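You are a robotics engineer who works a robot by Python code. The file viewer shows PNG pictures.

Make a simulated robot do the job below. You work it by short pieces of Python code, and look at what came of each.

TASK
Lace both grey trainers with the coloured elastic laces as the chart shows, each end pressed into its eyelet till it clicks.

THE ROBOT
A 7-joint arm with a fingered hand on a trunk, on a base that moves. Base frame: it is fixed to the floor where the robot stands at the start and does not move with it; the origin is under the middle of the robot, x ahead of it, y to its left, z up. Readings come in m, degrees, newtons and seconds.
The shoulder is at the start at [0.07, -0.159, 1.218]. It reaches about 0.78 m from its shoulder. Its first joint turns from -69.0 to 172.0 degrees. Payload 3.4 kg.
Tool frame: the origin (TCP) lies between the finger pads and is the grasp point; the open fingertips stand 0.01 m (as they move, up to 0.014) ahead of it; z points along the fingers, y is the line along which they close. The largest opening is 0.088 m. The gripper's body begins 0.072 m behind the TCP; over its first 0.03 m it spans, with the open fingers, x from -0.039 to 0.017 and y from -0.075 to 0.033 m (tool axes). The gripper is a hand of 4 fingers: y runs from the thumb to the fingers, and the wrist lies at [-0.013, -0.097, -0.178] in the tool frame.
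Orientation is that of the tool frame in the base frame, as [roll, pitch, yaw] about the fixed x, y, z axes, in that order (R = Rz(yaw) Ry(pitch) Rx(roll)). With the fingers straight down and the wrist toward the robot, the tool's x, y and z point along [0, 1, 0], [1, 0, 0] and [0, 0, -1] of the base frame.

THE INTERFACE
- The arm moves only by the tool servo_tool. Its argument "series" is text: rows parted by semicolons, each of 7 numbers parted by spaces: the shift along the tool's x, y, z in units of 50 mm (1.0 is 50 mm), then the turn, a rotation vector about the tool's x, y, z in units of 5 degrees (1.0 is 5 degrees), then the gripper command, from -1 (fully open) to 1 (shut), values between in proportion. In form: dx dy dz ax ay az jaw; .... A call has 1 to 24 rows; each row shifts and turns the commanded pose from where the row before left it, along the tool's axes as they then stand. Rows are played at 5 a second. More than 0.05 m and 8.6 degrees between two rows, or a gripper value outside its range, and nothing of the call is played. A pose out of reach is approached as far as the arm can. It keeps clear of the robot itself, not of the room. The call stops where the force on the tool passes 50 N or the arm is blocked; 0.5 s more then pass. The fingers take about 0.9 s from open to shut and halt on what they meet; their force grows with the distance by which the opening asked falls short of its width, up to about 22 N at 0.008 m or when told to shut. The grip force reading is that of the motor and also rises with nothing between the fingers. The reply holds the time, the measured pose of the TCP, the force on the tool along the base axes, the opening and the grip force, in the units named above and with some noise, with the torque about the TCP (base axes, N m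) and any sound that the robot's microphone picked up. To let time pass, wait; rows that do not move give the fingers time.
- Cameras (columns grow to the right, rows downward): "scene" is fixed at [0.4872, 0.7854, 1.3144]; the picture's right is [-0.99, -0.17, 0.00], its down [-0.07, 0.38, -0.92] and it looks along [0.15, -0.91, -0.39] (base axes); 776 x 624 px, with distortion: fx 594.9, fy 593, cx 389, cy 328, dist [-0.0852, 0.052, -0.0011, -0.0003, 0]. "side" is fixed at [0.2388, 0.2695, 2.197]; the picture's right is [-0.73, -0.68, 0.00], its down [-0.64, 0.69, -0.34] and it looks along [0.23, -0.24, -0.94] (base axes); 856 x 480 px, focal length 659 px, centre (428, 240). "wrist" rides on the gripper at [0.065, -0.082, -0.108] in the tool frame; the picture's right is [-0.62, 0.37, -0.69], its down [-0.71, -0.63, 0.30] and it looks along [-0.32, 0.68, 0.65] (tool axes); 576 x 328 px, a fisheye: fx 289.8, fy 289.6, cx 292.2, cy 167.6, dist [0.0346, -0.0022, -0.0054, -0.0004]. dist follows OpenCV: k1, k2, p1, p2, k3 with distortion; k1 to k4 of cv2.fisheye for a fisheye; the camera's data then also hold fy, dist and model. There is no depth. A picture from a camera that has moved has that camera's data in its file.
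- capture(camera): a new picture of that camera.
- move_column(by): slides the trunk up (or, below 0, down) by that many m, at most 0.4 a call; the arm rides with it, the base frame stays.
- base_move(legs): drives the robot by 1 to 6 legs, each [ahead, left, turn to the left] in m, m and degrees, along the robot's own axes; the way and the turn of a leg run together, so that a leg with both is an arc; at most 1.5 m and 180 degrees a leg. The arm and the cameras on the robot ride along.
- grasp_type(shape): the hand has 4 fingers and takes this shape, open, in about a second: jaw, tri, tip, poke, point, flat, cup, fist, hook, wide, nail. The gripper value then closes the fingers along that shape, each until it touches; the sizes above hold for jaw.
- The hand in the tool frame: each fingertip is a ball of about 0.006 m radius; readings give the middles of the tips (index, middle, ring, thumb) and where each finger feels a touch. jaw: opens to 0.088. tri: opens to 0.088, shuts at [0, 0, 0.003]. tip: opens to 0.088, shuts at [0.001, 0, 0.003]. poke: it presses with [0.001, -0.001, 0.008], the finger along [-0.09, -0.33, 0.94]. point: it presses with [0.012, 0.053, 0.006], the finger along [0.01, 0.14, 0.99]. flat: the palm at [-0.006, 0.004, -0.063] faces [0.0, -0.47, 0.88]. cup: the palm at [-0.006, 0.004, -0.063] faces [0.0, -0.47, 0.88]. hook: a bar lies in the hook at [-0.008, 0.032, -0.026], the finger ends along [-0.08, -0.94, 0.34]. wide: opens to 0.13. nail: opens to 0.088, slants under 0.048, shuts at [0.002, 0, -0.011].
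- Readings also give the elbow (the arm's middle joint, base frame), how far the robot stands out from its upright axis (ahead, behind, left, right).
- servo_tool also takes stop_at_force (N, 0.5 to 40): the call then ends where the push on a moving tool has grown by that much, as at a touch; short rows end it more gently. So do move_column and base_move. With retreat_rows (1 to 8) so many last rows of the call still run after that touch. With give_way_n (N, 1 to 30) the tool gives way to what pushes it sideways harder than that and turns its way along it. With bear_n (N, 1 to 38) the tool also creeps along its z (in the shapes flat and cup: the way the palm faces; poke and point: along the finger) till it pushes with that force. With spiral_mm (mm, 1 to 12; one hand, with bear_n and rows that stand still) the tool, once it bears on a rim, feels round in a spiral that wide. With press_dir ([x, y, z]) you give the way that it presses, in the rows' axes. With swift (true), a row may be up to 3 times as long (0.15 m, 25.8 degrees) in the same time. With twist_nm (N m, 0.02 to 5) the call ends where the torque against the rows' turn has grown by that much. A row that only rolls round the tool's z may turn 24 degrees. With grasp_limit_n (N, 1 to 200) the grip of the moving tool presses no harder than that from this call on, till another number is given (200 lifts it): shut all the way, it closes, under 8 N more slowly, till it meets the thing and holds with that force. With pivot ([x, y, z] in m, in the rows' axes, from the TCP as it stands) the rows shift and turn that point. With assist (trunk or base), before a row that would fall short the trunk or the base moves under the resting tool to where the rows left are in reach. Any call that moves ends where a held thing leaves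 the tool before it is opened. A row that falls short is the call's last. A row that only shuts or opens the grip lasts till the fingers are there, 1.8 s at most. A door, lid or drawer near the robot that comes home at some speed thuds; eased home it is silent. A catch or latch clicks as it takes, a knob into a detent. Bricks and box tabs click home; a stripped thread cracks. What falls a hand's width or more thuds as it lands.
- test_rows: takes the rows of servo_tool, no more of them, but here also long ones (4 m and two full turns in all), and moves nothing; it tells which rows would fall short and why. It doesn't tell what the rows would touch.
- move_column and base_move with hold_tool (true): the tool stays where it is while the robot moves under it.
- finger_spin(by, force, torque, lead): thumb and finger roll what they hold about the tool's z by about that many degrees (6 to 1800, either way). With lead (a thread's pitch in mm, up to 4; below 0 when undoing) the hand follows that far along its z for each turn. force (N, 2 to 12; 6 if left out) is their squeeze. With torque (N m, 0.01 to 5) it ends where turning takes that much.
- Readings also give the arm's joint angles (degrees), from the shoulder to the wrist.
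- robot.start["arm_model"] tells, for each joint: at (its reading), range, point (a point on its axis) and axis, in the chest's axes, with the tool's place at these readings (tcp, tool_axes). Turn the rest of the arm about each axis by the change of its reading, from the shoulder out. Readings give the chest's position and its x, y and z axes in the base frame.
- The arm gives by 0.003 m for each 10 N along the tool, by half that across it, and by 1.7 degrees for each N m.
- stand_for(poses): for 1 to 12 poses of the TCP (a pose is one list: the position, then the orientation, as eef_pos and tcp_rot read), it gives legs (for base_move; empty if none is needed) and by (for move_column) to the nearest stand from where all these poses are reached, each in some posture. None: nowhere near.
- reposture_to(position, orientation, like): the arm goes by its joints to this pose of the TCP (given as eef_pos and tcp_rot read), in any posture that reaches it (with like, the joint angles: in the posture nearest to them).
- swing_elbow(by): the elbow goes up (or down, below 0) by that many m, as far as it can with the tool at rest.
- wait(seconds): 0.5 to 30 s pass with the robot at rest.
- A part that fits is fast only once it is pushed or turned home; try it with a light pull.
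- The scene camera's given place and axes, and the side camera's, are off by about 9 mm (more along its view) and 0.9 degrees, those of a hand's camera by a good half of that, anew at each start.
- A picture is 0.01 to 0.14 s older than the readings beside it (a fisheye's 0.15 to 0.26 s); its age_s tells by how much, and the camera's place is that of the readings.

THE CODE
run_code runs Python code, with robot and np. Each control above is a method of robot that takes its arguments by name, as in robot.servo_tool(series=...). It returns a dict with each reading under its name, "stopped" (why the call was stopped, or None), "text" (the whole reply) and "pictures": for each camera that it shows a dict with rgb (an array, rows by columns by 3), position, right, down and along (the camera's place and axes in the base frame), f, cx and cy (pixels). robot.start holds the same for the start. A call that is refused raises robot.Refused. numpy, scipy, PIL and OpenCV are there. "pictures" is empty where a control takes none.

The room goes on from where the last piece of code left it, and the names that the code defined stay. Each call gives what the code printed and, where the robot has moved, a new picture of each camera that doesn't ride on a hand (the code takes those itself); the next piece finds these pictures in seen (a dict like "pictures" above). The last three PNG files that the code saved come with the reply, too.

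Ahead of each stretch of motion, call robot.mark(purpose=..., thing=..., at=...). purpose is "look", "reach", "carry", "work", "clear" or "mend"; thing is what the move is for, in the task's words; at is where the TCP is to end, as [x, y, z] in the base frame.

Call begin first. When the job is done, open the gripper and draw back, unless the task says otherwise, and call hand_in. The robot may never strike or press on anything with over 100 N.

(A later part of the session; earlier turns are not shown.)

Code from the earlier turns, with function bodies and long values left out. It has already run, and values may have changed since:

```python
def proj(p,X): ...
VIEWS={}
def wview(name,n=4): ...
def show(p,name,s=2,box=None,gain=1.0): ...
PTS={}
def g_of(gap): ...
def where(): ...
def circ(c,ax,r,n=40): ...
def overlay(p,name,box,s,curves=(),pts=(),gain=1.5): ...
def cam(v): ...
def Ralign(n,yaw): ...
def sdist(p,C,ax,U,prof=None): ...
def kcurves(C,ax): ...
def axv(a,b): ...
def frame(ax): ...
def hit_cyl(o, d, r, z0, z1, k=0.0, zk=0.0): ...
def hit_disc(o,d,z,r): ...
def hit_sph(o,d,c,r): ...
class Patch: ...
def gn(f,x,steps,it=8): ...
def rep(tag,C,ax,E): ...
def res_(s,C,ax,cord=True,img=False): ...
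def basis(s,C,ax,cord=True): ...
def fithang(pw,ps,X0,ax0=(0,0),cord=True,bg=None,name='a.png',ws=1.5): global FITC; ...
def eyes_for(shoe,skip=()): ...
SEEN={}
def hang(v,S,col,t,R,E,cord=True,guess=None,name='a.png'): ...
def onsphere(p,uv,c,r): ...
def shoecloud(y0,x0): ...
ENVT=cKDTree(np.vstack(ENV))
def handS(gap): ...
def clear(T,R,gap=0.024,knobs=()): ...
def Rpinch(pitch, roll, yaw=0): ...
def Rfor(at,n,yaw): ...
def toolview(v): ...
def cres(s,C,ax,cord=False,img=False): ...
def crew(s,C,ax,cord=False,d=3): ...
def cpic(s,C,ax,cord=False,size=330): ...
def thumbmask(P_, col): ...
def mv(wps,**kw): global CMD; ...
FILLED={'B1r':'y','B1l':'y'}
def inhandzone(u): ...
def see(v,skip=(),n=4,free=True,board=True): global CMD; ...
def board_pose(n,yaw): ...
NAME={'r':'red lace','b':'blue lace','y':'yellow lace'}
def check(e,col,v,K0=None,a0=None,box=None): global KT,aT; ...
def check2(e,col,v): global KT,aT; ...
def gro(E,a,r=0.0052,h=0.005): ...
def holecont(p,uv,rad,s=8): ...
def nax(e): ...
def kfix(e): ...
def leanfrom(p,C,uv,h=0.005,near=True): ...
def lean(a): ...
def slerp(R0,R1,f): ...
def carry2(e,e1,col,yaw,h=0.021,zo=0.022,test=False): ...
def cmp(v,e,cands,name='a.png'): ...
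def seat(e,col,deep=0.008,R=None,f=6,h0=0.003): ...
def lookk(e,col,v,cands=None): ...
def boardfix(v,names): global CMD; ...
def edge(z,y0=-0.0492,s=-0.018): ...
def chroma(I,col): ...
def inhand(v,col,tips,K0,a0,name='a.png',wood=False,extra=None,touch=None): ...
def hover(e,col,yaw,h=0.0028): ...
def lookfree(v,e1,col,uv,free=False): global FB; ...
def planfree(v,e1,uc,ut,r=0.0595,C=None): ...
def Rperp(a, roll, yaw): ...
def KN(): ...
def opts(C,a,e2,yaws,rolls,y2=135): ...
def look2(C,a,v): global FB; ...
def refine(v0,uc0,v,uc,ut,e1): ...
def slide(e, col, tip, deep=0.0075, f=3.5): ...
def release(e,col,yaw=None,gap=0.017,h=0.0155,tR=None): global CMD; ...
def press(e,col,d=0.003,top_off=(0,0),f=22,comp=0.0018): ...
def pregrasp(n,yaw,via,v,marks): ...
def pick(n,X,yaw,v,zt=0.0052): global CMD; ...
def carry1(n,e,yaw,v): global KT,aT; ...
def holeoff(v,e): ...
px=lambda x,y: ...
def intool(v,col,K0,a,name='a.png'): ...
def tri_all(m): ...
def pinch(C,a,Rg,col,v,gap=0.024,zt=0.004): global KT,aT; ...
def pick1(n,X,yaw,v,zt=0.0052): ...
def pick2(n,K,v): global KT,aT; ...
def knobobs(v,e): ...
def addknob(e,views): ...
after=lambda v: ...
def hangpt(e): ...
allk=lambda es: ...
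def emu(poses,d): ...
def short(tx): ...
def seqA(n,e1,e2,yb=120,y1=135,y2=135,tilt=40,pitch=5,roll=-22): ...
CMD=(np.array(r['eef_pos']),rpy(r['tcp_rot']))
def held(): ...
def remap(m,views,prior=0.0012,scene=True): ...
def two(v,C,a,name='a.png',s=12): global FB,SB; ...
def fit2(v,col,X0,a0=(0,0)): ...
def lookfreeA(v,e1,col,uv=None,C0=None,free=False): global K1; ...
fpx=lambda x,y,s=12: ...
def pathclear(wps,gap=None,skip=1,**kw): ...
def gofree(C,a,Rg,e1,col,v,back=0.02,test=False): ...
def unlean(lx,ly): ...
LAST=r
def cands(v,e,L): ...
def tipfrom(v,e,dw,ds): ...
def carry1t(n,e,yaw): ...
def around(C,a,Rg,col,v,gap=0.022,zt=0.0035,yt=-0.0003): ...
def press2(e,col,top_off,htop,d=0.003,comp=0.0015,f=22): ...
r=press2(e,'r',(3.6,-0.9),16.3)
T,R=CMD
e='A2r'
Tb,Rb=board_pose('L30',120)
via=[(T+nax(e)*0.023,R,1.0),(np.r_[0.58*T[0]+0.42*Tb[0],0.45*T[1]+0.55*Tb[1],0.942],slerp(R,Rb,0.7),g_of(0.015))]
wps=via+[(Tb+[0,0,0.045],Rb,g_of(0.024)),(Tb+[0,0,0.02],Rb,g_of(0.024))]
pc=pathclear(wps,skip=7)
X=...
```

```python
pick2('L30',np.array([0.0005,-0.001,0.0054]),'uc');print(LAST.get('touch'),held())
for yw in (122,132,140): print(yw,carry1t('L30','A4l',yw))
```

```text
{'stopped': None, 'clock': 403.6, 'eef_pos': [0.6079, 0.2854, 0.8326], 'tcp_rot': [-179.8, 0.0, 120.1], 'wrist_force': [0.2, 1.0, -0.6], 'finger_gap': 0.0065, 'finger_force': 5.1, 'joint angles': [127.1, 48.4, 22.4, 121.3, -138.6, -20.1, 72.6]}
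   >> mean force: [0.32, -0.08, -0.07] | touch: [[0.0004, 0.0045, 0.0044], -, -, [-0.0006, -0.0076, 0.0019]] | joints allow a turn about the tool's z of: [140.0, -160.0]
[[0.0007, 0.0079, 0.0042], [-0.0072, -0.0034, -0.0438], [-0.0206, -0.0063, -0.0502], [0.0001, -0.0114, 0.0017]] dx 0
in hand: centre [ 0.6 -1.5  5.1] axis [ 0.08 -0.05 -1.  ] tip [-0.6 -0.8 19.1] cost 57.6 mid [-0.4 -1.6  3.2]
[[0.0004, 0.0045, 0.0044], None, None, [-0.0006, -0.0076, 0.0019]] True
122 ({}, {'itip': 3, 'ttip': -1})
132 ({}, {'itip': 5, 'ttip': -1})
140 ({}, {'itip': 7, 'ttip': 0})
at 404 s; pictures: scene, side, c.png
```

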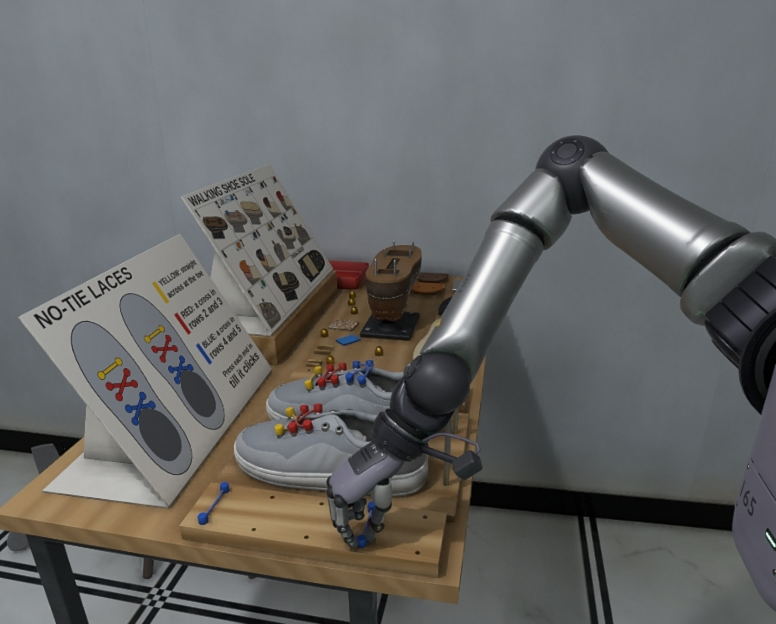

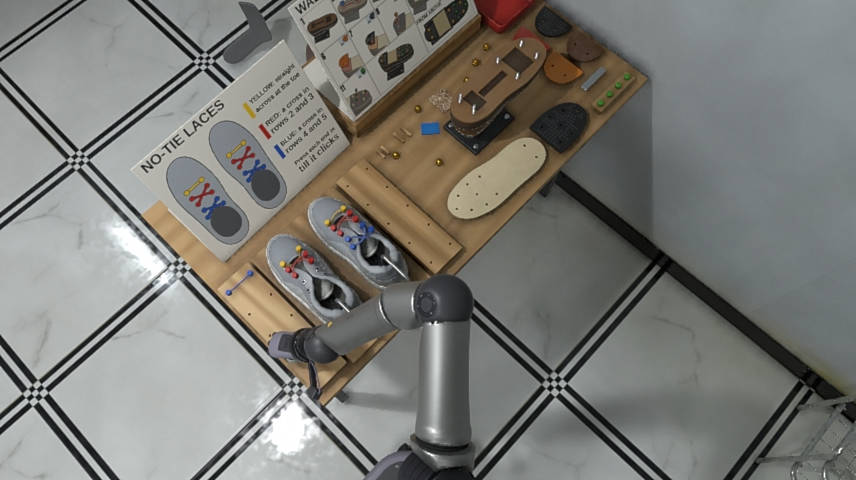

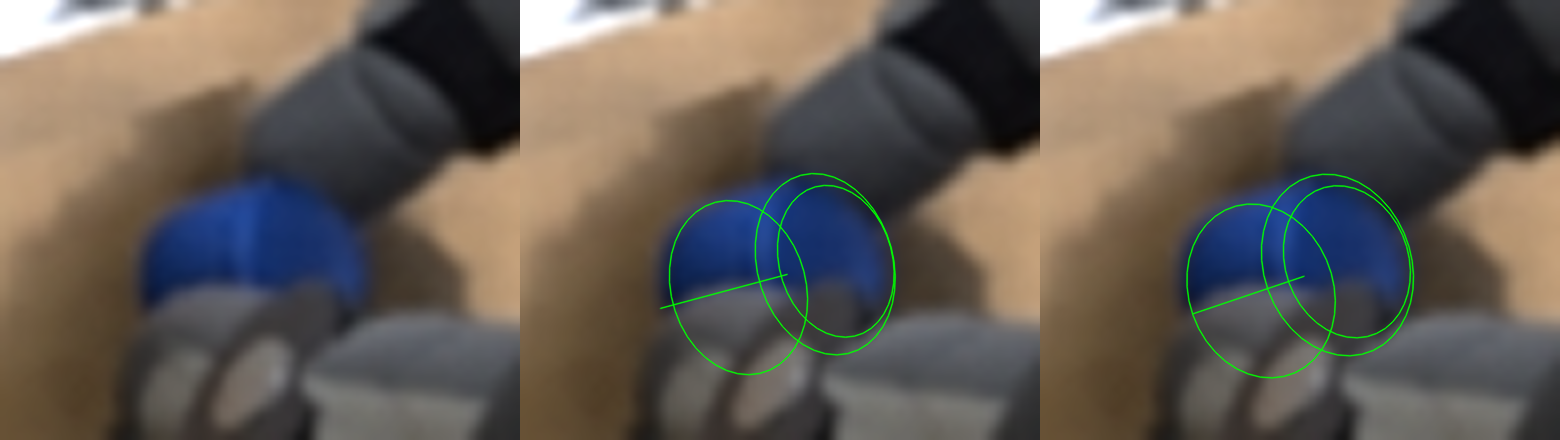

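```python
E=PTS['A4l'];n=nax('A4l')
for yw in (100,108,115,122,135):
    Ri=Ralign(n,yw);print(yw,[{k:x for k,x in clear(E+n*0.0103-Ri@[0.0004,-0.0012,0.005],Ri,g,KN()).items() if x<9} for g in (0.009,0.016)],carry1t('L30','A4l',yw)[0])
```

```text
100 [{'itip': 3, 'ttip': 1}, {'itip': 1, 'ttip': 0}] {}
108 [{'itip': 3, 'ttip': 1}, {'itip': 1, 'ttip': 0}] {}
115 [{'itip': 4, 'ttip': 1}, {'itip': 2, 'ttip': 0}] {}
122 [{'itip': 4, 'ttip': 0}, {'itip': 3, 'ttip': 0}] {}
135 [{'itip': 6, 'ttip': 1}, {'itip': 5, 'ttip': 0}] {}
at 404 s; pictures: none, as the robot has not moved
```

```python
r=carry1('L30','A4l',117,'ud')
KT=np.array([0.0005,-0.0013,0.0052])
t,R=check('A4l','b','ud');holeoff('ud','A4l');print(LAST.get('touch'),held())
```

```text
{'stopped': None, 'clock': 407.5, 'eef_pos': [0.6809, 0.172, 0.9224], 'tcp_rot': [-167.5, 18.6, 118.9], 'wrist_force': [-0.5, -0.3, -0.6], 'finger_gap': 0.0065, 'finger_force': 5.4, 'joint angles': [141.1, -3.3, -16.4, 104.5, -117.7, 15.1, 81.7]}
   >> touch: [[0.0004, 0.0054, 0.0041], -, -, [-0.0001, -0.0073, 0.0033]] | joints allow a turn about the tool's z of: [190.0, -180.0]
[[0.0007, 0.0079, 0.0042], [-0.0071, -0.0017, -0.0491], [-0.0215, -0.0037, -0.055], [0.0001, -0.0114, 0.0017]]
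ud marks 4 of 4 res 0.26 true-eef [ 0.8  0.4 -1.1] true-cmd [-1.1  1.1 -0.9]
in hand: centre [ 0.3 -1.2  6.4] axis [-0.09  0.07 -0.99] tip [ 1.6 -2.1 20.3] cost 41.5 mid [ 0.  -0.9  3.7]
centre rel eyelet [-0.7  8.6 16.3] tip [-2.7  4.   3.2] lean [ 9. 19.]
hole px [-0.6 -0.7] contrast 18 off mm [-0.1  0.4 -0.3]
[[0.0004, 0.0054, 0.0041], None, None, [-0.0001, -0.0073, 0.0033]] True
at 408 s; pictures: scene, side, a.png, b.png
```

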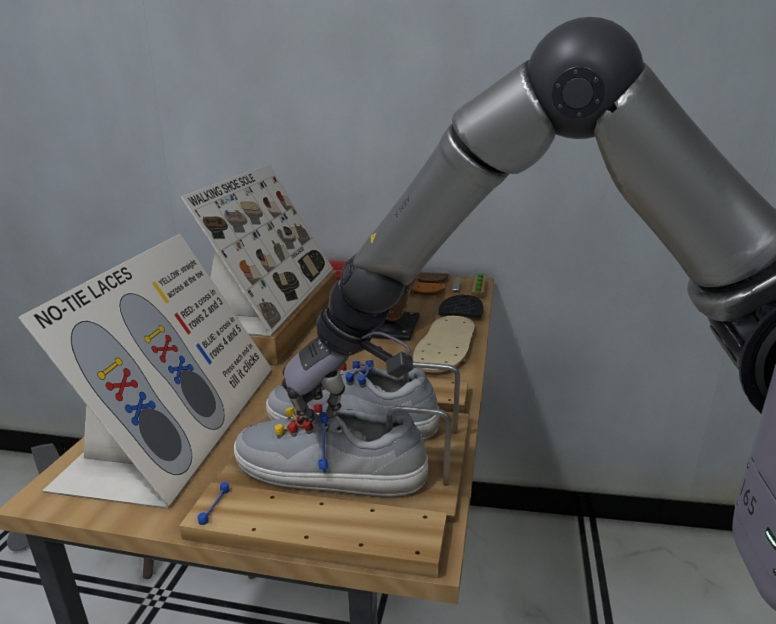

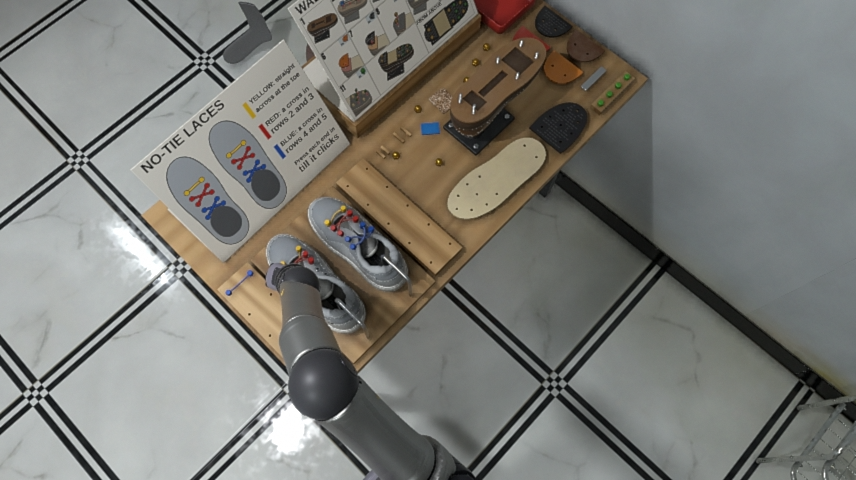

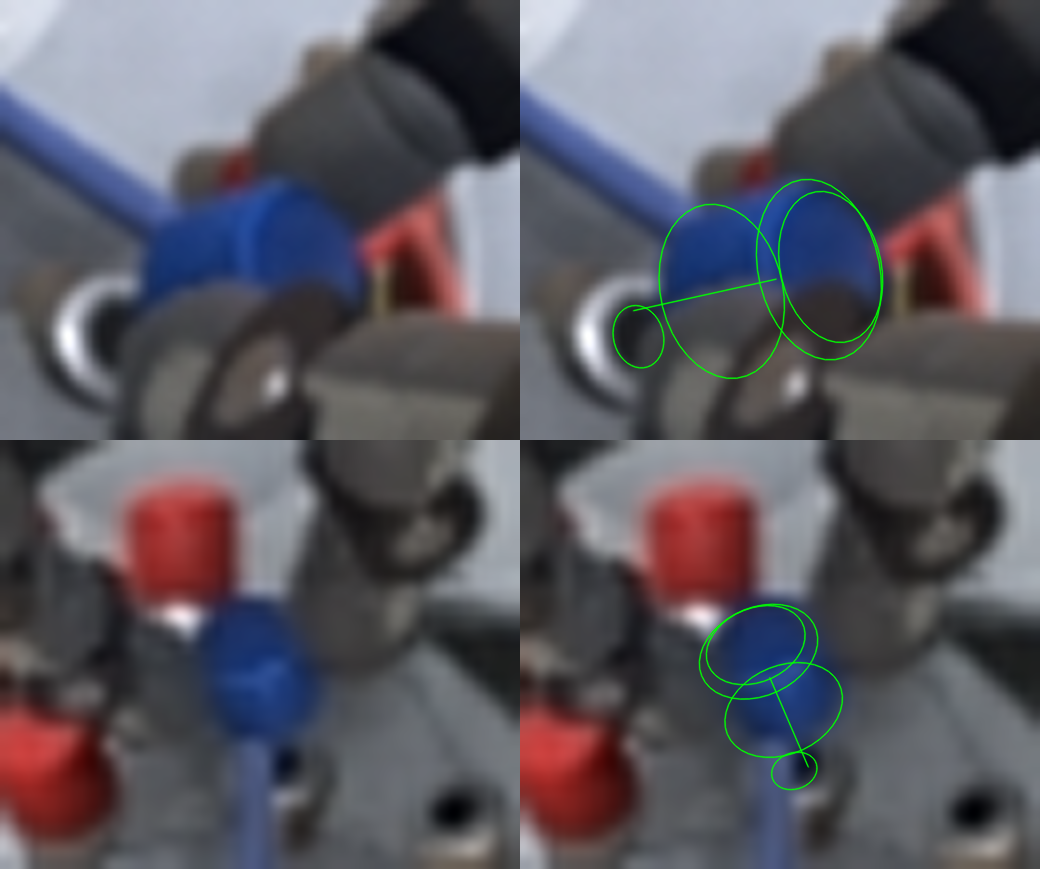

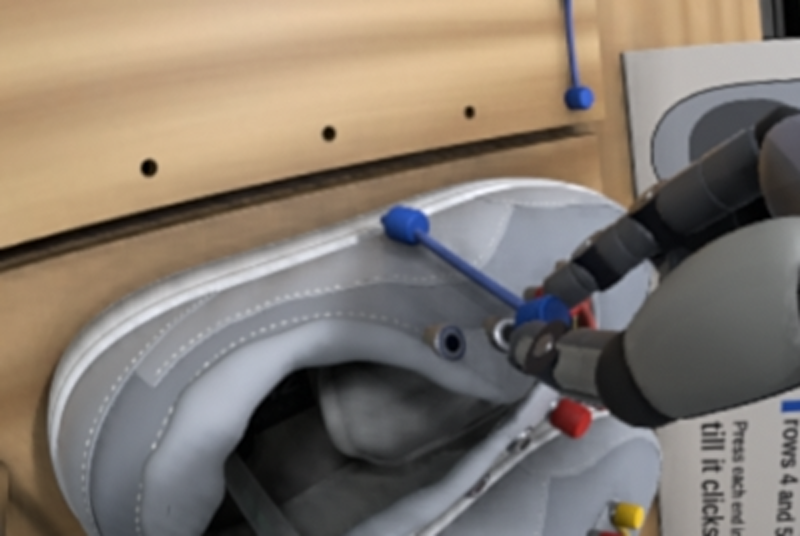

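```python
cands('ud','A4l',[((0.6,-1.5,5.5),(0,0)),((0.9,-1.9,5.0),(0.03,0.02)),((0.5,-1.5,5.8),(0.0,0.05))]);print(nax('A4l'),SEEN['ud'].keys())
```

```text
[ 0.6 -1.5  5.5] [ 0.  0. -1.] tip [-1.7  3.7  4.2] lean [ 3. 22.]
[ 0.9 -1.9  5. ] [ 0.03  0.02 -1.  ] tip [-2.2  3.6  4.9] lean [ 3. 24.]
[ 0.5 -1.5  5.8] [ 0.    0.05 -1.  ] tip [-2.3  3.3  4.1] lean [ 5. 24.]
[0.0404 0.3743 0.9264] dict_keys(['A5l', 'A5r', 'L00', 'L01'])
at 408 s; pictures: a.png
```

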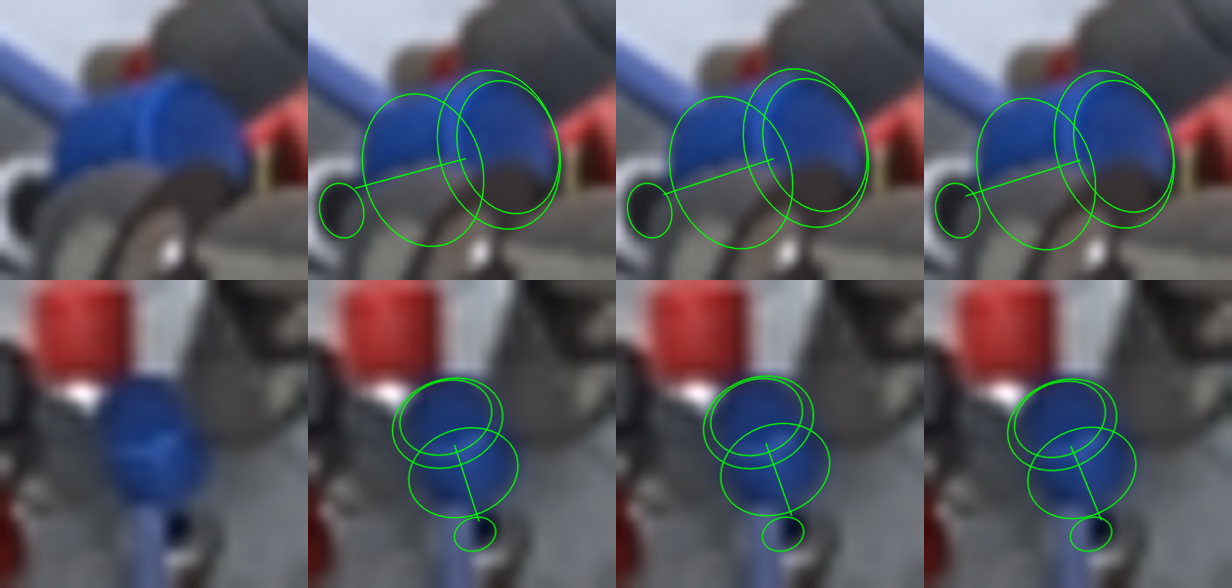

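```python
e='A4l';E=PTS[e];KT=np.array([0.0007,-0.0018,0.0052]);aT=np.array([0.02,0.02,-1]);aT/=np.linalg.norm(aT);tipT=KT-aT*0.014;K_,a_=KT.copy(),aT.copy()
hover(e,'b',None,h=0.0032)
t,R=check(e,'b','ue');holeoff('ue',e);print(LAST.get('touch'),held())
print('tip by old pose',((t+R@tipT-E)*1000).round(1))
```

```text
{'stopped': None, 'clock': 409.1, 'eef_pos': [0.6836, 0.1712, 0.9202], 'tcp_rot': [-167.5, 18.6, 118.9], 'wrist_force': [0.7, 0.1, 0.2], 'finger_gap': 0.0065, 'finger_force': 6.0, 'joint angles': [140.5, -3.1, -16.7, 103.8, -117.7, 15.3, 81.7]}
   >> touch: [[0.0002, 0.0056, 0.0041], -, -, [0.0001, -0.007, 0.0028]] | joints allow a turn about the tool's z of: [190.0, -180.0]
ue marks 4 of 4 res 0.23 true-eef [-0.3 -0.9  0.3] true-cmd [-0.7  0.3  0.9]
in hand: centre [ 0.2 -0.9  6.7] axis [-0.09  0.08 -0.99] tip [ 1.4 -2.  20.6] cost 48.5 mid [ 0.  -0.7  3.4]
centre rel eyelet [ 1.2  6.5 15.2] tip [-1.   1.8  2.2] lean [ 9. 20.]
hole px [ 0.3 -0.2] contrast 22 off mm [0.2 0.1 0.1]
[[0.0002, 0.0056, 0.0041], None, None, [0.0001, -0.007, 0.0028]] True
tip by old pose [-0.5  1.5  3.8]
at 409 s; pictures: scene, side, a.png, b.png
```

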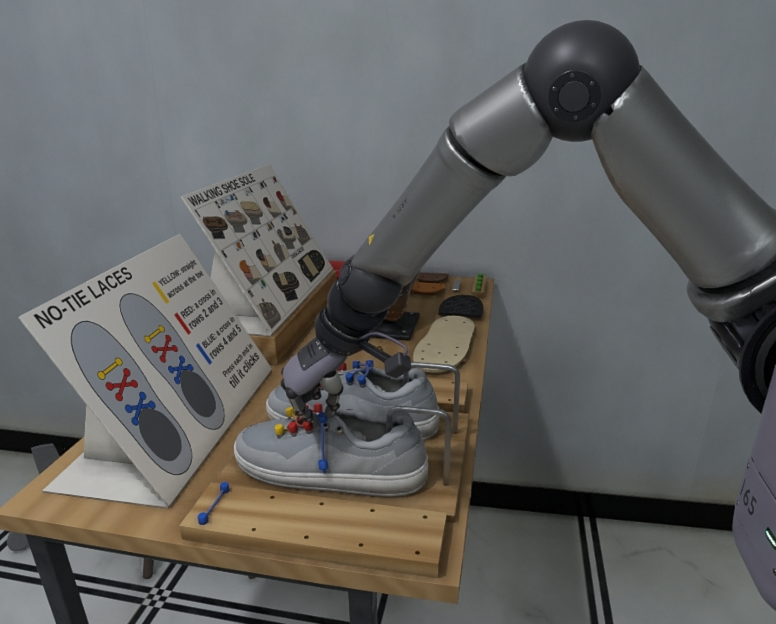

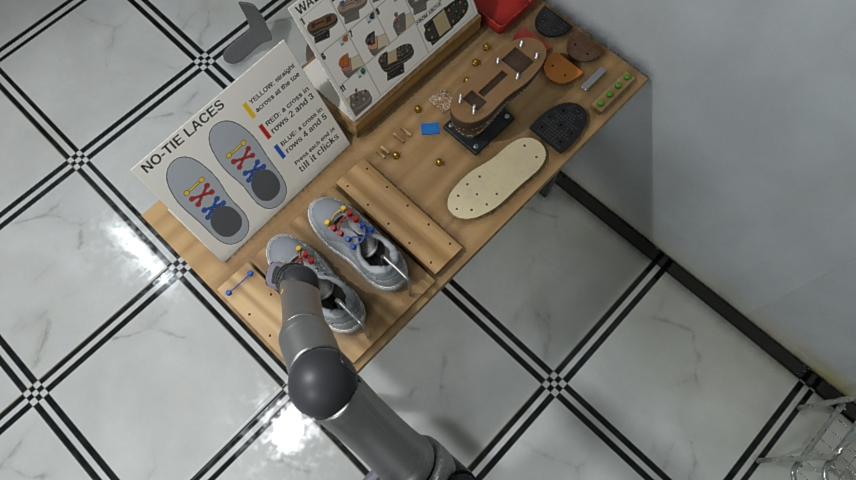

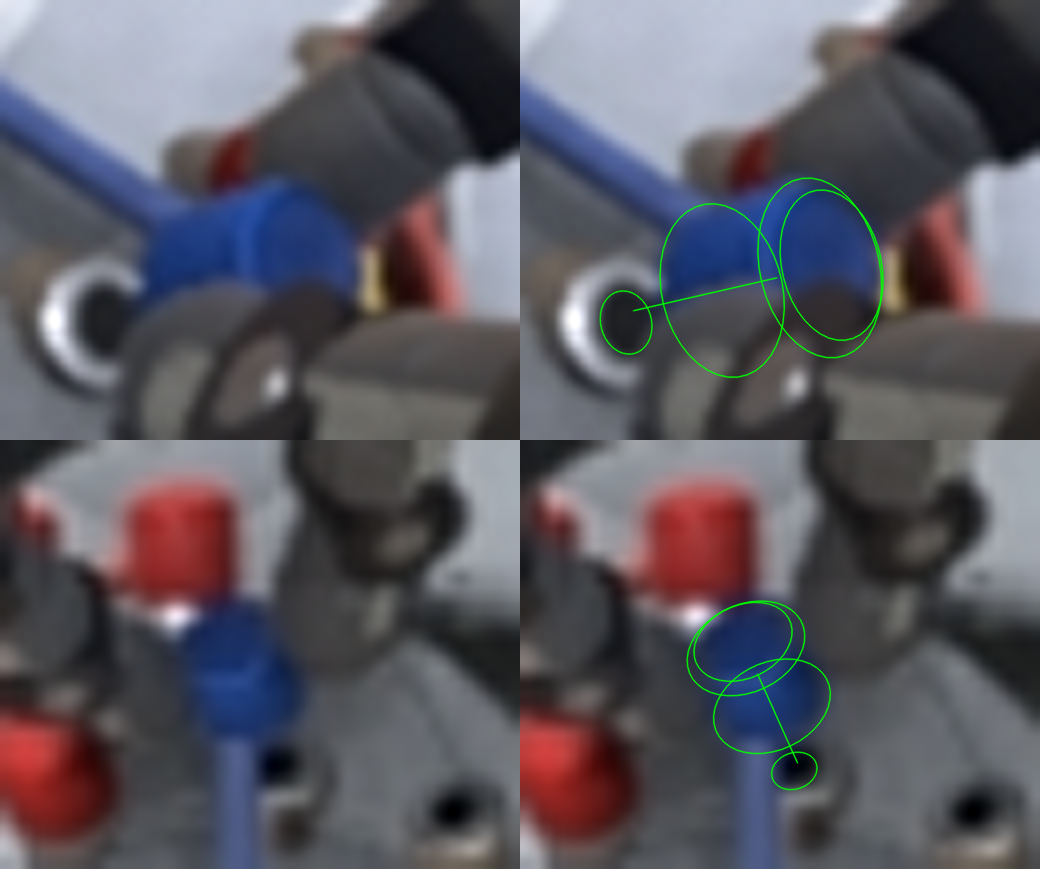

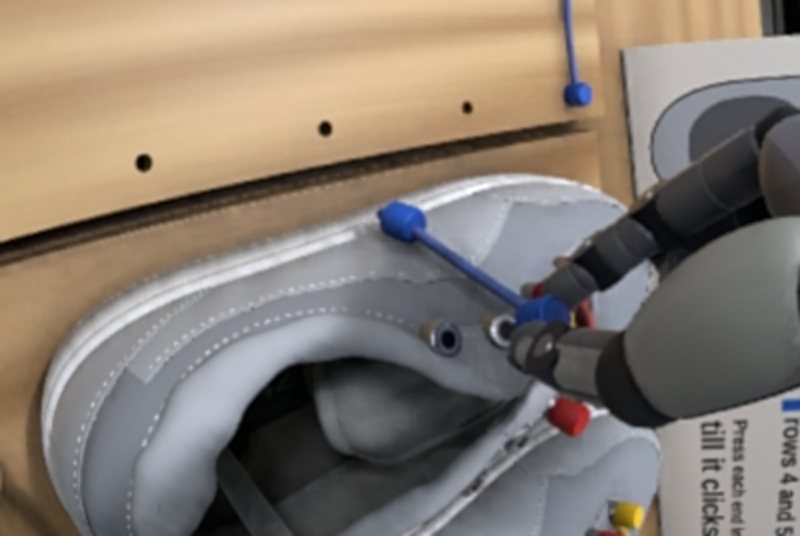

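```python
KT,aT=K_,a_
r=slide(e,'b',[-0.3,1.6,3.5],deep=0.0068,f=3)
t,R=check2(e,'b','uf');print(LAST.get('touch'),held(),'tip by old pose',((t+R@tipT-E)*1000).round(1))
```

```text
{'stopped': "stopped in row 5: the force on the tool changed by as much as was asked; the commanded pose now lies on the row's line, as far along as the tool got", 'clock': 410.8, 'eef_pos': [0.683, 0.1673, 0.915], 'tcp_rot': [-167.4, 18.6, 118.9], 'wrist_force': [-0.2, 0.0, -0.1], 'finger_gap': 0.0065, 'finger_force': 6.2, 'joint angles': [139.7, -1.9, -16.3, 103.6, -117.2, 14.4, 80.3]}
   >> touch: [[0.0001, 0.0051, 0.0028], -, -, [-0.0003, -0.0057, 0.0031]] | joints allow a turn about the tool's z of: [190.0, -180.0] | stopped in row 5: the force on the tool changed by as much as was asked; the commanded pose now lies on the row's line, as far along as the tool got
tip by reading [-0.9 -2.3 -1.7] [[0.0007, 0.0079, 0.0042], [-0.0071, -0.0017, -0.0491], [-0.0215, -0.0037, -0.055], [0.0001, -0.0114, 0.0017]]
uf marks 4 of 4 res 0.29 true-eef [ 1.   0.3 -1.3] true-cmd [ 1.   0.3 -1.3]
in hand: centre [ 0.3 -0.8  6.2] axis [-0.05  0.02 -1.  ] tip [ 0.9 -1.1 20.2] cost 56.7 mid [-0.4 -0.3  2.9]
centre rel eyelet [2.  4.  8.8] along 9.7 tip [ 0.8 -0.9 -4.3] lean [ 5. 20.]
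[[0.0001, 0.0051, 0.0028], None, None, [-0.0003, -0.0057, 0.0031]] True tip by old pose [ 0.2 -1.3 -3. ]
at 411 s; pictures: scene, side, a.png, b.png
```

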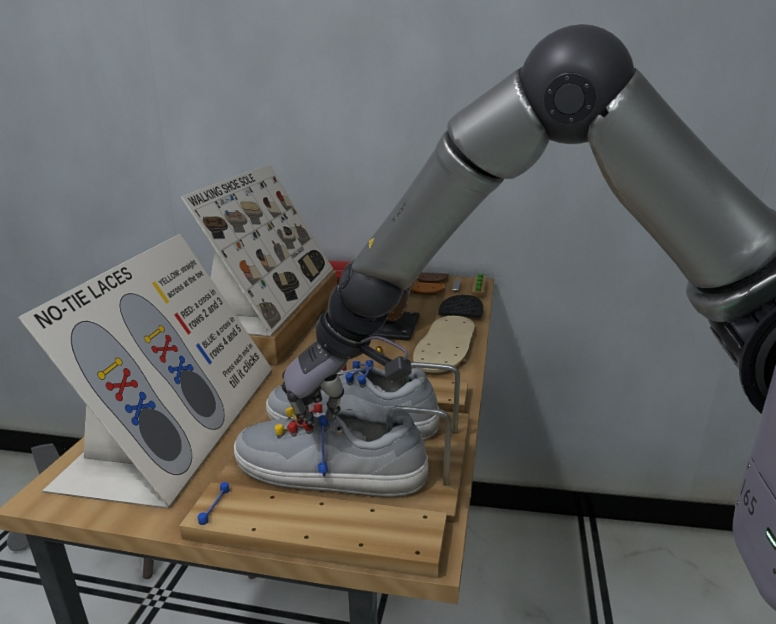

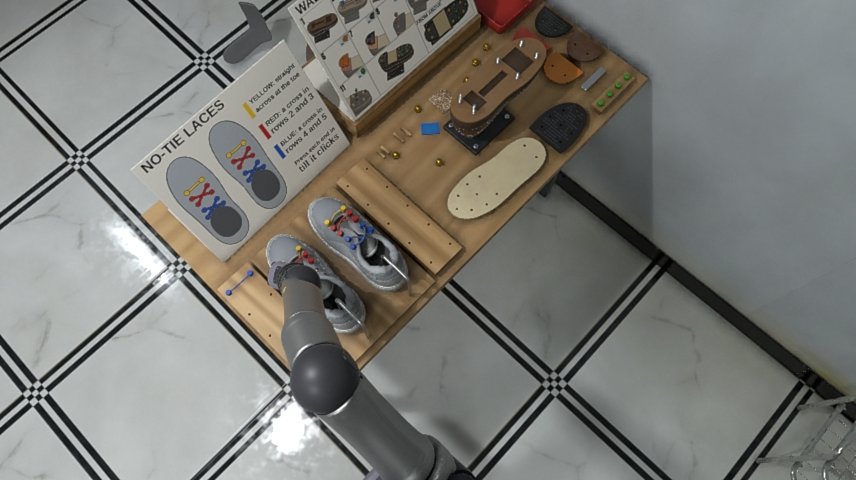

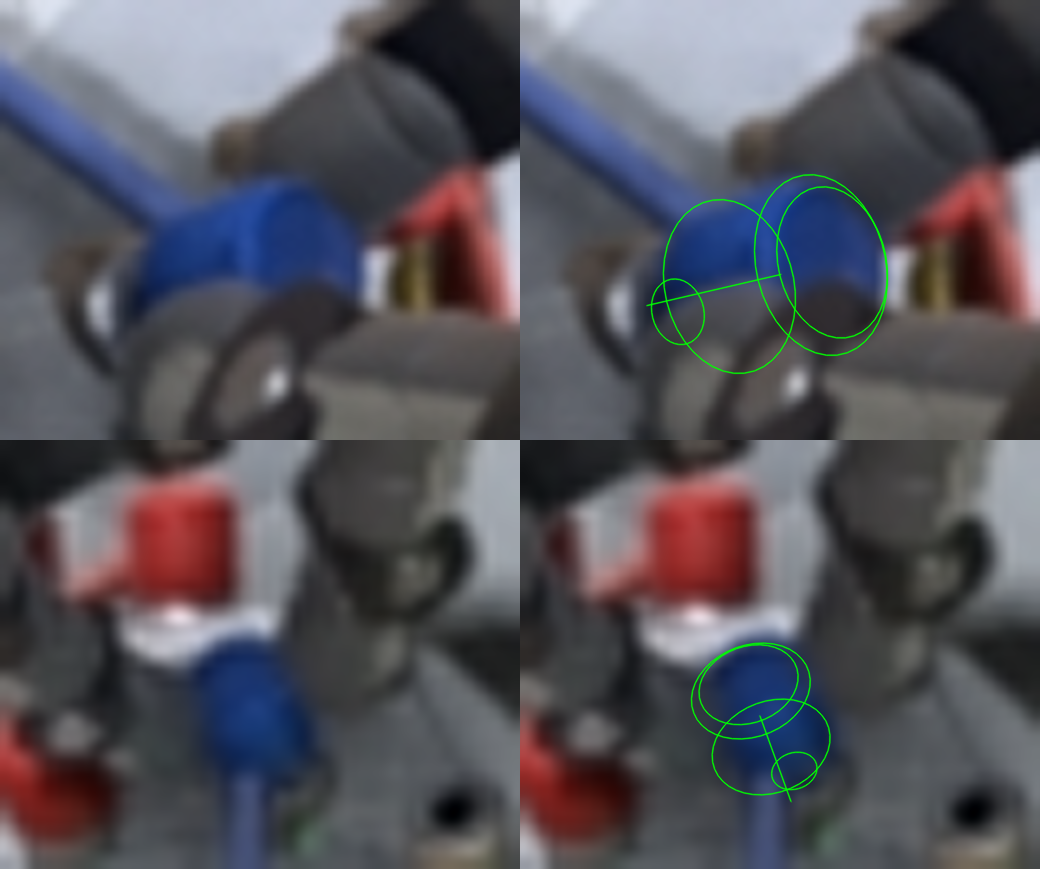

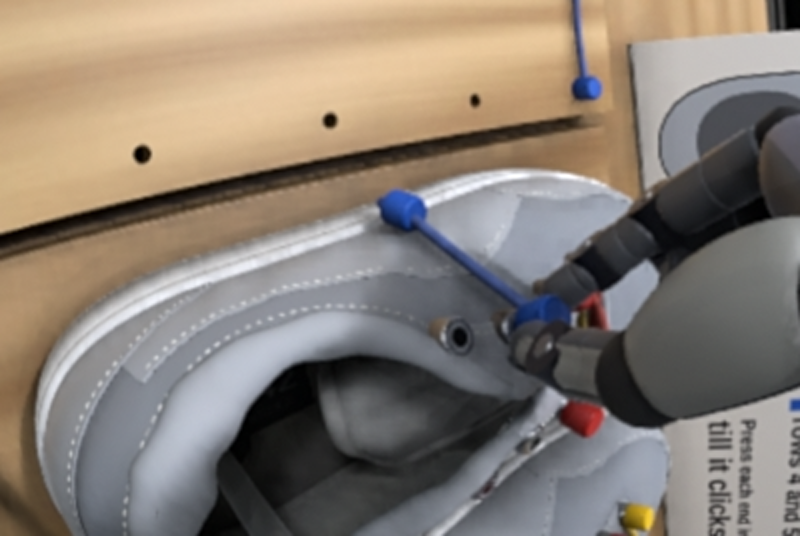

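```python
release(e,'b',117,gap=0.0165,tR=(t,R))
lookk(e,'b','ug')
```

```text
{'stopped': None, 'clock': 412.4, 'eef_pos': [0.6834, 0.1673, 0.915], 'tcp_rot': [-167.5, 18.6, 118.9], 'wrist_force': [0.1, -0.1, 0.2], 'finger_gap': 0.0183, 'finger_force': 0.2, 'joint angles': [139.7, -1.9, -16.2, 103.5, -117.1, 14.3, 80.3]}
   >> joints allow a turn about the tool's z of: [190.0, -180.0]
{'stopped': None, 'clock': 413.6, 'eef_pos': [0.6825, 0.1717, 0.9265], 'tcp_rot': [-167.5, 18.0, 118.9], 'wrist_force': [0.5, 0.2, -0.1], 'finger_gap': 0.013, 'finger_force': 0.6, 'joint angles': [141.2, -4.2, -17.5, 104.1, -117.3, 17.0, 82.2]}
   >> joints allow a turn about the tool's z of: [190.0, -180.0]
{'stopped': None, 'clock': 414.8, 'eef_pos': [0.6826, 0.1717, 0.9264], 'tcp_rot': [-167.4, 18.0, 118.9], 'wrist_force': [-1.0, -0.5, -1.0], 'finger_gap': 0.0, 'finger_force': 6.4, 'joint angles': [141.2, -4.2, -17.5, 104.1, -117.3, 17.0, 82.2]}
   >> mean force: [-0.25, 0.06, -0.04] | joints allow a turn about the tool's z of: [190.0, -180.0]
[[0.0039, 0.0008, 0.0033], [-0.0072, -0.0031, -0.042], [-0.0211, -0.0059, -0.0487], [0.0004, -0.006, 0.003]]
ug marks 4 of 4 res 0.42 true-eef [ 0.6  0.3 -0.7] true-cmd [ 0.2 -0.  -0.9]
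at 416 s; pictures: scene, side, b.png, a.png
```

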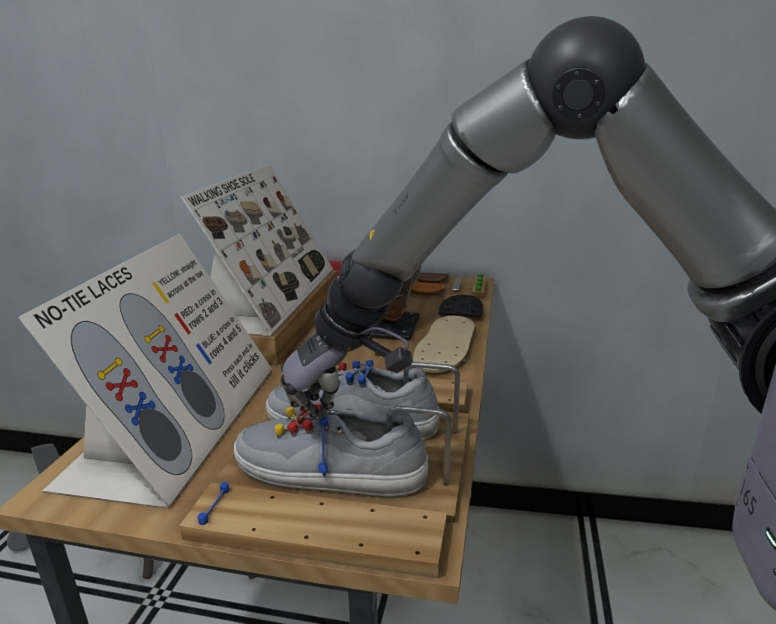

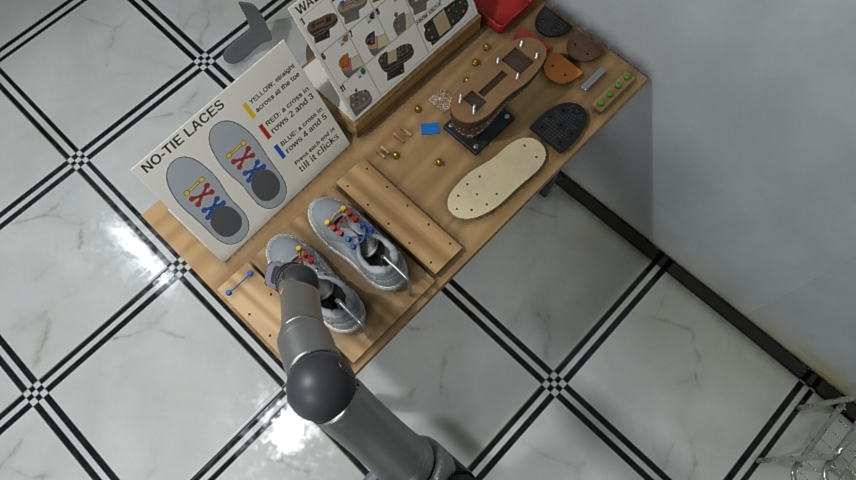

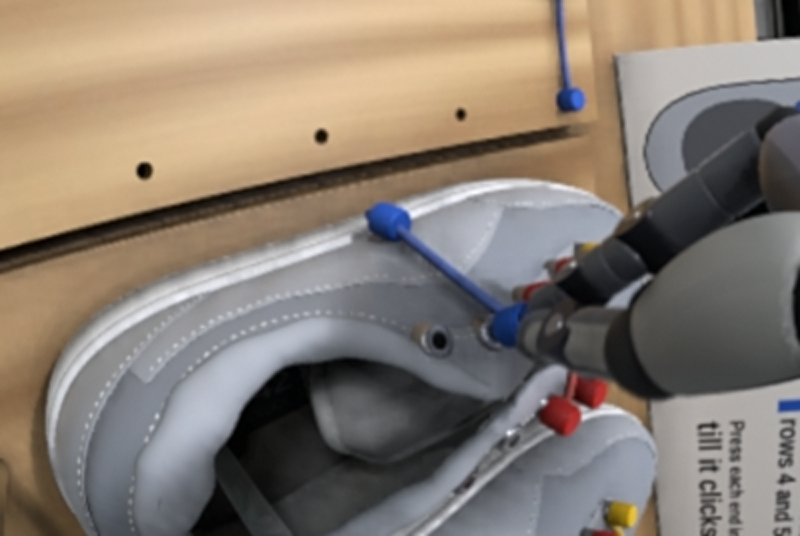

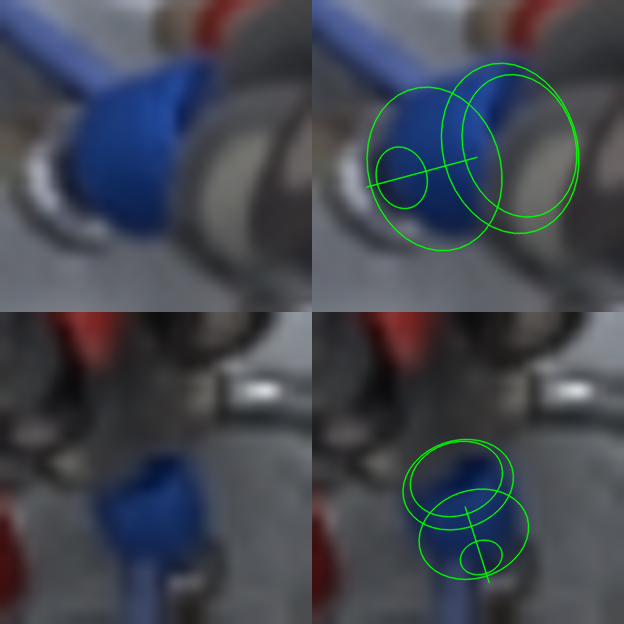

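```python
r=press(e,'b',top_off=(0.2,0.2),d=0.003,comp=0.0018);print('snap' in r['text'])
wview('uh',4);show(VIEWS['uh'],'b.png',2,(0,60,400,328),gain=1.3)
```

```text
{'stopped': None, 'clock': 417.6, 'eef_pos': [0.6825, 0.1671, 0.9162], 'tcp_rot': [-167.7, 18.2, 118.9], 'wrist_force': [0.5, 3.7, 9.6], 'finger_gap': 0.0, 'finger_force': 5.0, 'joint angles': [139.9, -1.4, -16.4, 103.7, -116.2, 14.7, 79.0]}
   >> joints allow a turn about the tool's z of: [190.0, -180.0] | heard: snap
TCP above eyelet 18.0 [[0.0017, 0.0016, 0.0038], [-0.0062, -0.0026, -0.0447], [-0.0214, -0.0057, -0.0498], [-0.0018, -0.0037, 0.0033]]
True
at 418 s; pictures: scene, side, b.png
```

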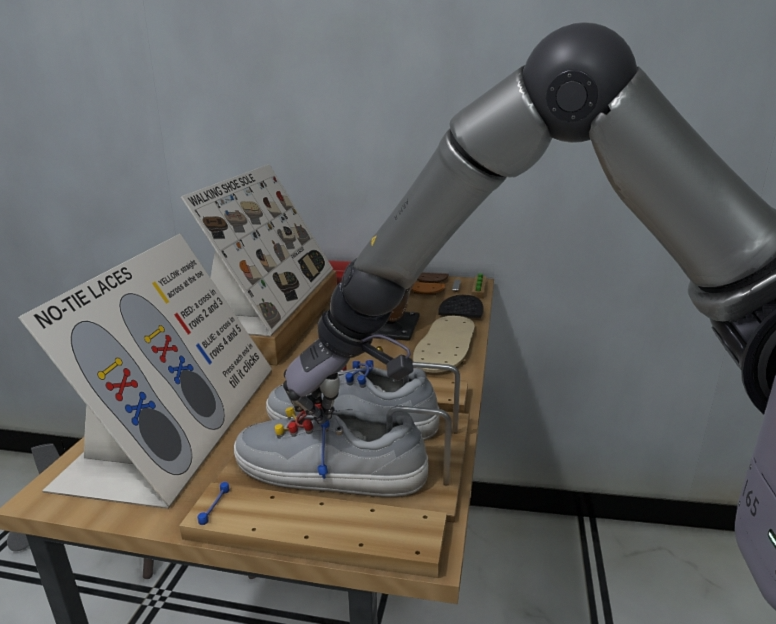

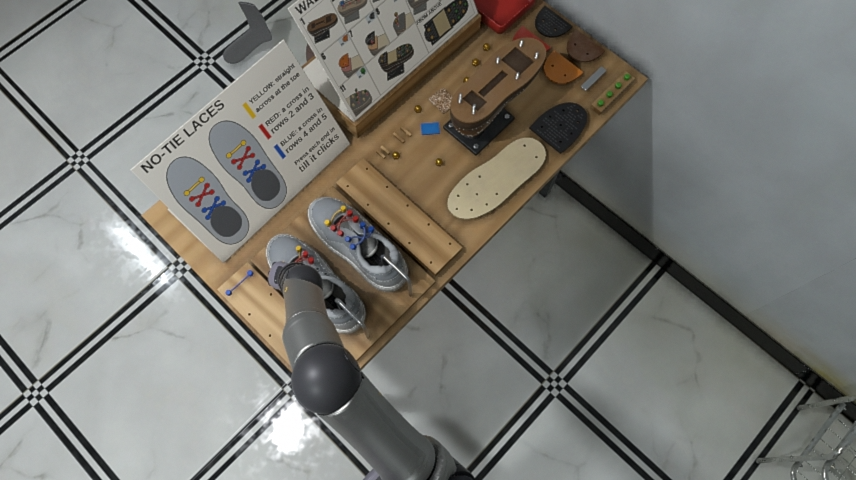

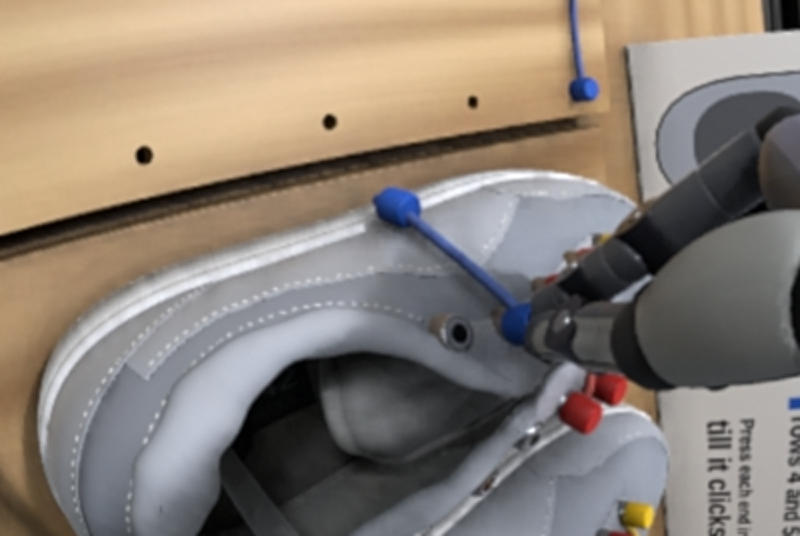

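```python
C,a=lookfreeA('ui','A4l','b',uv=(398/2,207/2+60))
for y2 in (110,125,140): print(y2);opts(C,a,'A5r',[3,7] if y2==125 else [5],[-18,-22,-26],y2=y2)
```

```text
ui marks 4 of 4 res 0.44 true-eef [ 0.4  0.2 -1. ] true-cmd [0.6 3.3 5.6]
tri [0.6779 0.1926 0.8519] [array([ 0., -0.]), array([0., 0.])]
[([5.0, -9.0], 102), ([5.0, -9.0], 102), ([8.0, -10.0], 103), ([-3.0, -4.0], 124)]
[0.678  0.192  0.8527] lean [ 5. -9.] cord 59.0
110
5 -18 pitch -4 {'itip': 2, 'idip': 8, 'ttip': 2, 'tip': 7, 'ringk': 1} [-0.45  0.01 -0.89] | {'itip': -3, 'idip': 6}
5 -22 pitch -4 {'itip': 2, 'ttip': 2, 'tip': 8, 'ringk': 5} [-0.52  0.01 -0.86] | {'itip': -3, 'idip': 6}
5 -26 pitch -4 {'itip': 2, 'ttip': 2, 'tip': 8, 'ringk': 8} [-0.57  0.01 -0.82] | {'itip': -3, 'idip': 5}
125
3 -18 pitch -5 {'itip': 1, 'idip': 7, 'ttip': 2, 'tip': 7, 'ringk': 0} [-0.45 -0.01 -0.89] | {'itip': -4, 'idip': 6}
3 -22 pitch -5 {'itip': 1, 'idip': 8, 'ttip': 2, 'tip': 8, 'ringk': 4} [-0.51 -0.01 -0.86] | {'itip': -4, 'idip': 6}
3 -26 pitch -5 {'itip': 1, 'ttip': 2, 'ringk': 7} [-0.57 -0.01 -0.82] | {'itip': -4, 'idip': 5}
7 -18 pitch -4 {'itip': 2, 'ttip': 1, 'tip': 6, 'ringk': 2} [-0.46  0.   -0.89] | {'itip': -3, 'idip': 6}
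7 -22 pitch -4 {'itip': 2, 'ttip': 1, 'tip': 7, 'ringk': 6} [-0.52  0.   -0.86] | {'itip': -3, 'idip': 6}
7 -26 pitch -4 {'itip': 2, 'ttip': 1, 'tip': 8} [-0.58  0.   -0.82] | {'itip': -4, 'idip': 5}
140
5 -18 pitch -4 {'itip': 2, 'idip': 8, 'ttip': 2, 'tip': 7, 'ringk': 1} [-0.45  0.01 -0.89] | {'itip': -4, 'idip': 6}
5 -22 pitch -4 {'itip': 2, 'ttip': 2, 'tip': 8, 'ringk': 5} [-0.52  0.01 -0.86] | {'itip': -4, 'idip': 6}
5 -26 pitch -4 {'itip': 2, 'ttip': 2, 'tip': 8, 'ringk': 8} [-0.57  0.01 -0.82] | {'itip': -4, 'idip': 5}
at 418 s; pictures: a.png
```

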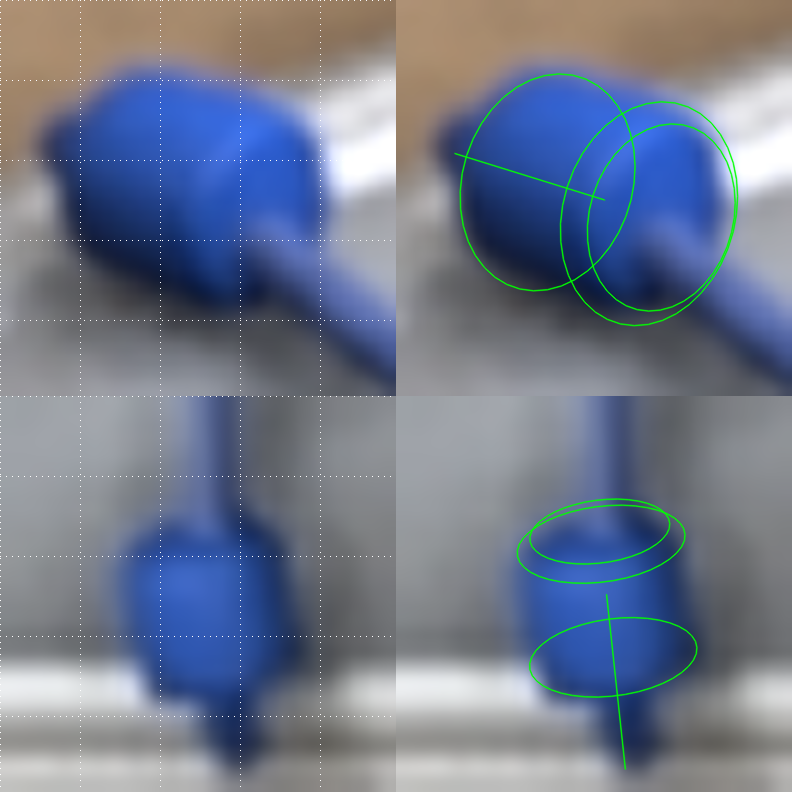

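```python
e2='A5r';E=PTS[e2];n=nax(e2);at=np.array([-0.5,0,-0.866])
for yw in (70,80,90,100,110,120,130,140,155):
    R2=Rfor(at,n,yw);T2=E+n*0.0105-R2@[0,-0.0012,0.004]
    print(yw,[{k:x for k,x in clear(T2,R2,g,KN()).items() if x<9 or (k=='cam' and x<25)} for g in (0.009,0.016)])
P=ENVT.data;m=(np.abs(P[:,0]-E[0])<0.03)&(np.abs(P[:,1]-E[1])<0.02)&(P[:,2]>E[2]-0.004);Q=(P[m]-E)*1000
h=Q@n;print([(q.round(0).tolist(),round(x,1)) for q,x in zip(Q[h>2.5][::6],h[h>2.5][::6])][:40])
p=cam('tl');u=proj(p,E)[0];overlay(p,'a.png',(int(u[0])-40,int(u[1])-50,int(u[0])+60,int(u[1])+40),7,[circ(E,n,0.0052)],gain=1.3);
```

```text
70 [{'itip': 2, 'ttip': 5}, {'itip': 2, 'ttip': 6}]
80 [{'itip': 1, 'ttip': 6}, {'itip': 1, 'ttip': 7}]
90 [{'itip': 1, 'idip': 8, 'ttip': 6}, {'itip': 1, 'idip': 8, 'ttip': 8}]
100 [{'itip': 0, 'idip': 8, 'ttip': 7}, {'itip': 0, 'idip': 8, 'ttip': 8}]
110 [{'itip': -1, 'idip': 8, 'ttip': 7}, {'itip': -1, 'idip': 8}]
120 [{'itip': -1, 'idip': 8, 'ttip': 7}, {'itip': -1, 'idip': 8}]
130 [{'itip': -1, 'idip': 8, 'ttip': 7}, {'itip': -1, 'idip': 8}]
140 [{'itip': -1, 'idip': 8, 'ttip': 8}, {'itip': -2, 'idip': 8}]
155 [{'itip': -2, 'ttip': 8}, {'itip': -2}]
[([-3.0, 12.0, 8.0], np.float64(2.6)), ([-1.0, 12.0, 8.0], np.float64(3.5)), ([1.0, 20.0, 11.0], np.float64(2.9)), ([1.0, 10.0, 9.0], np.float64(4.5)), ([1.0, 2.0, 4.0], np.float64(2.9)), ([3.0, 11.0, 10.0], np.float64(5.4)), ([3.0, 3.0, 5.0], np.float64(4.3)), ([5.0, 16.0, 12.0], np.float64(5.8)), ([5.0, 7.0, 9.0], np.float64(6.2)), ([5.0, -1.0, 3.0], np.float64(3.5)), ([7.0, 13.0, 12.0], np.float64(7.2)), ([7.0, 4.0, 8.0], np.float64(6.6)), ([7.0, -3.0, 1.0], np.float64(2.8)), ([9.0, 11.0, 11.0], np.float64(7.2)), ([9.0, 3.0, 7.0], np.float64(6.0)), ([11.0, 20.0, 12.0], np.float64(5.5)), ([11.0, 10.0,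 10.0], np.float64(7.1)), ([11.0, 1.0, 5.0], np.float64(5.4)), ([13.0, 18.0, 12.0], np.float64(5.9)), ([13.0, 8.0, 9.0], np.float64(6.9)), ([13.0, 0.0, 4.0], np.float64(4.8)), ([15.0, 16.0, 11.0], np.float64(6.1)), ([15.0, 7.0, 8.0], np.float64(6.6)), ([15.0, -1.0, 2.0], np.float64(4.0)), ([17.0, 14.0, 10.0], np.float64(6.3)), ([17.0, 5.0, 7.0], np.float64(6.3)), ([17.0, -3.0, 1.0], np.float64(3.2)), ([19.0, 11.0, 9.0], np.float64(6.5)), ([19.0, 2.0, 5.0], np.float64(5.5)), ([21.0, 18.0, 10.0], np.float64(5.2)), ([21.0, 8.0, 8.0], np.float64(6.4)), ([21.0, -0.0, 2.0], np.float64(4.4)), ([23.0, 14.0, 9.0], np.float64(5.6)), ([23.0, 5.0, 6.0], np.float64(5.7)), ([23.0, -3.0, -1.0], np.float64(2.8)), ([25.0, 11.0, 7.0], np.float64(5.4)), ([25.0, 2.0, 3.0], np.float64(4.6)), ([27.0, 15.0, 7.0], np.float64(4.1)), ([27.0, 6.0, 5.0], np.float64(4.8)), ([27.0, -2.0, -1.0], np.float64(2.6))]
at 418 s; pictures: a.png
```

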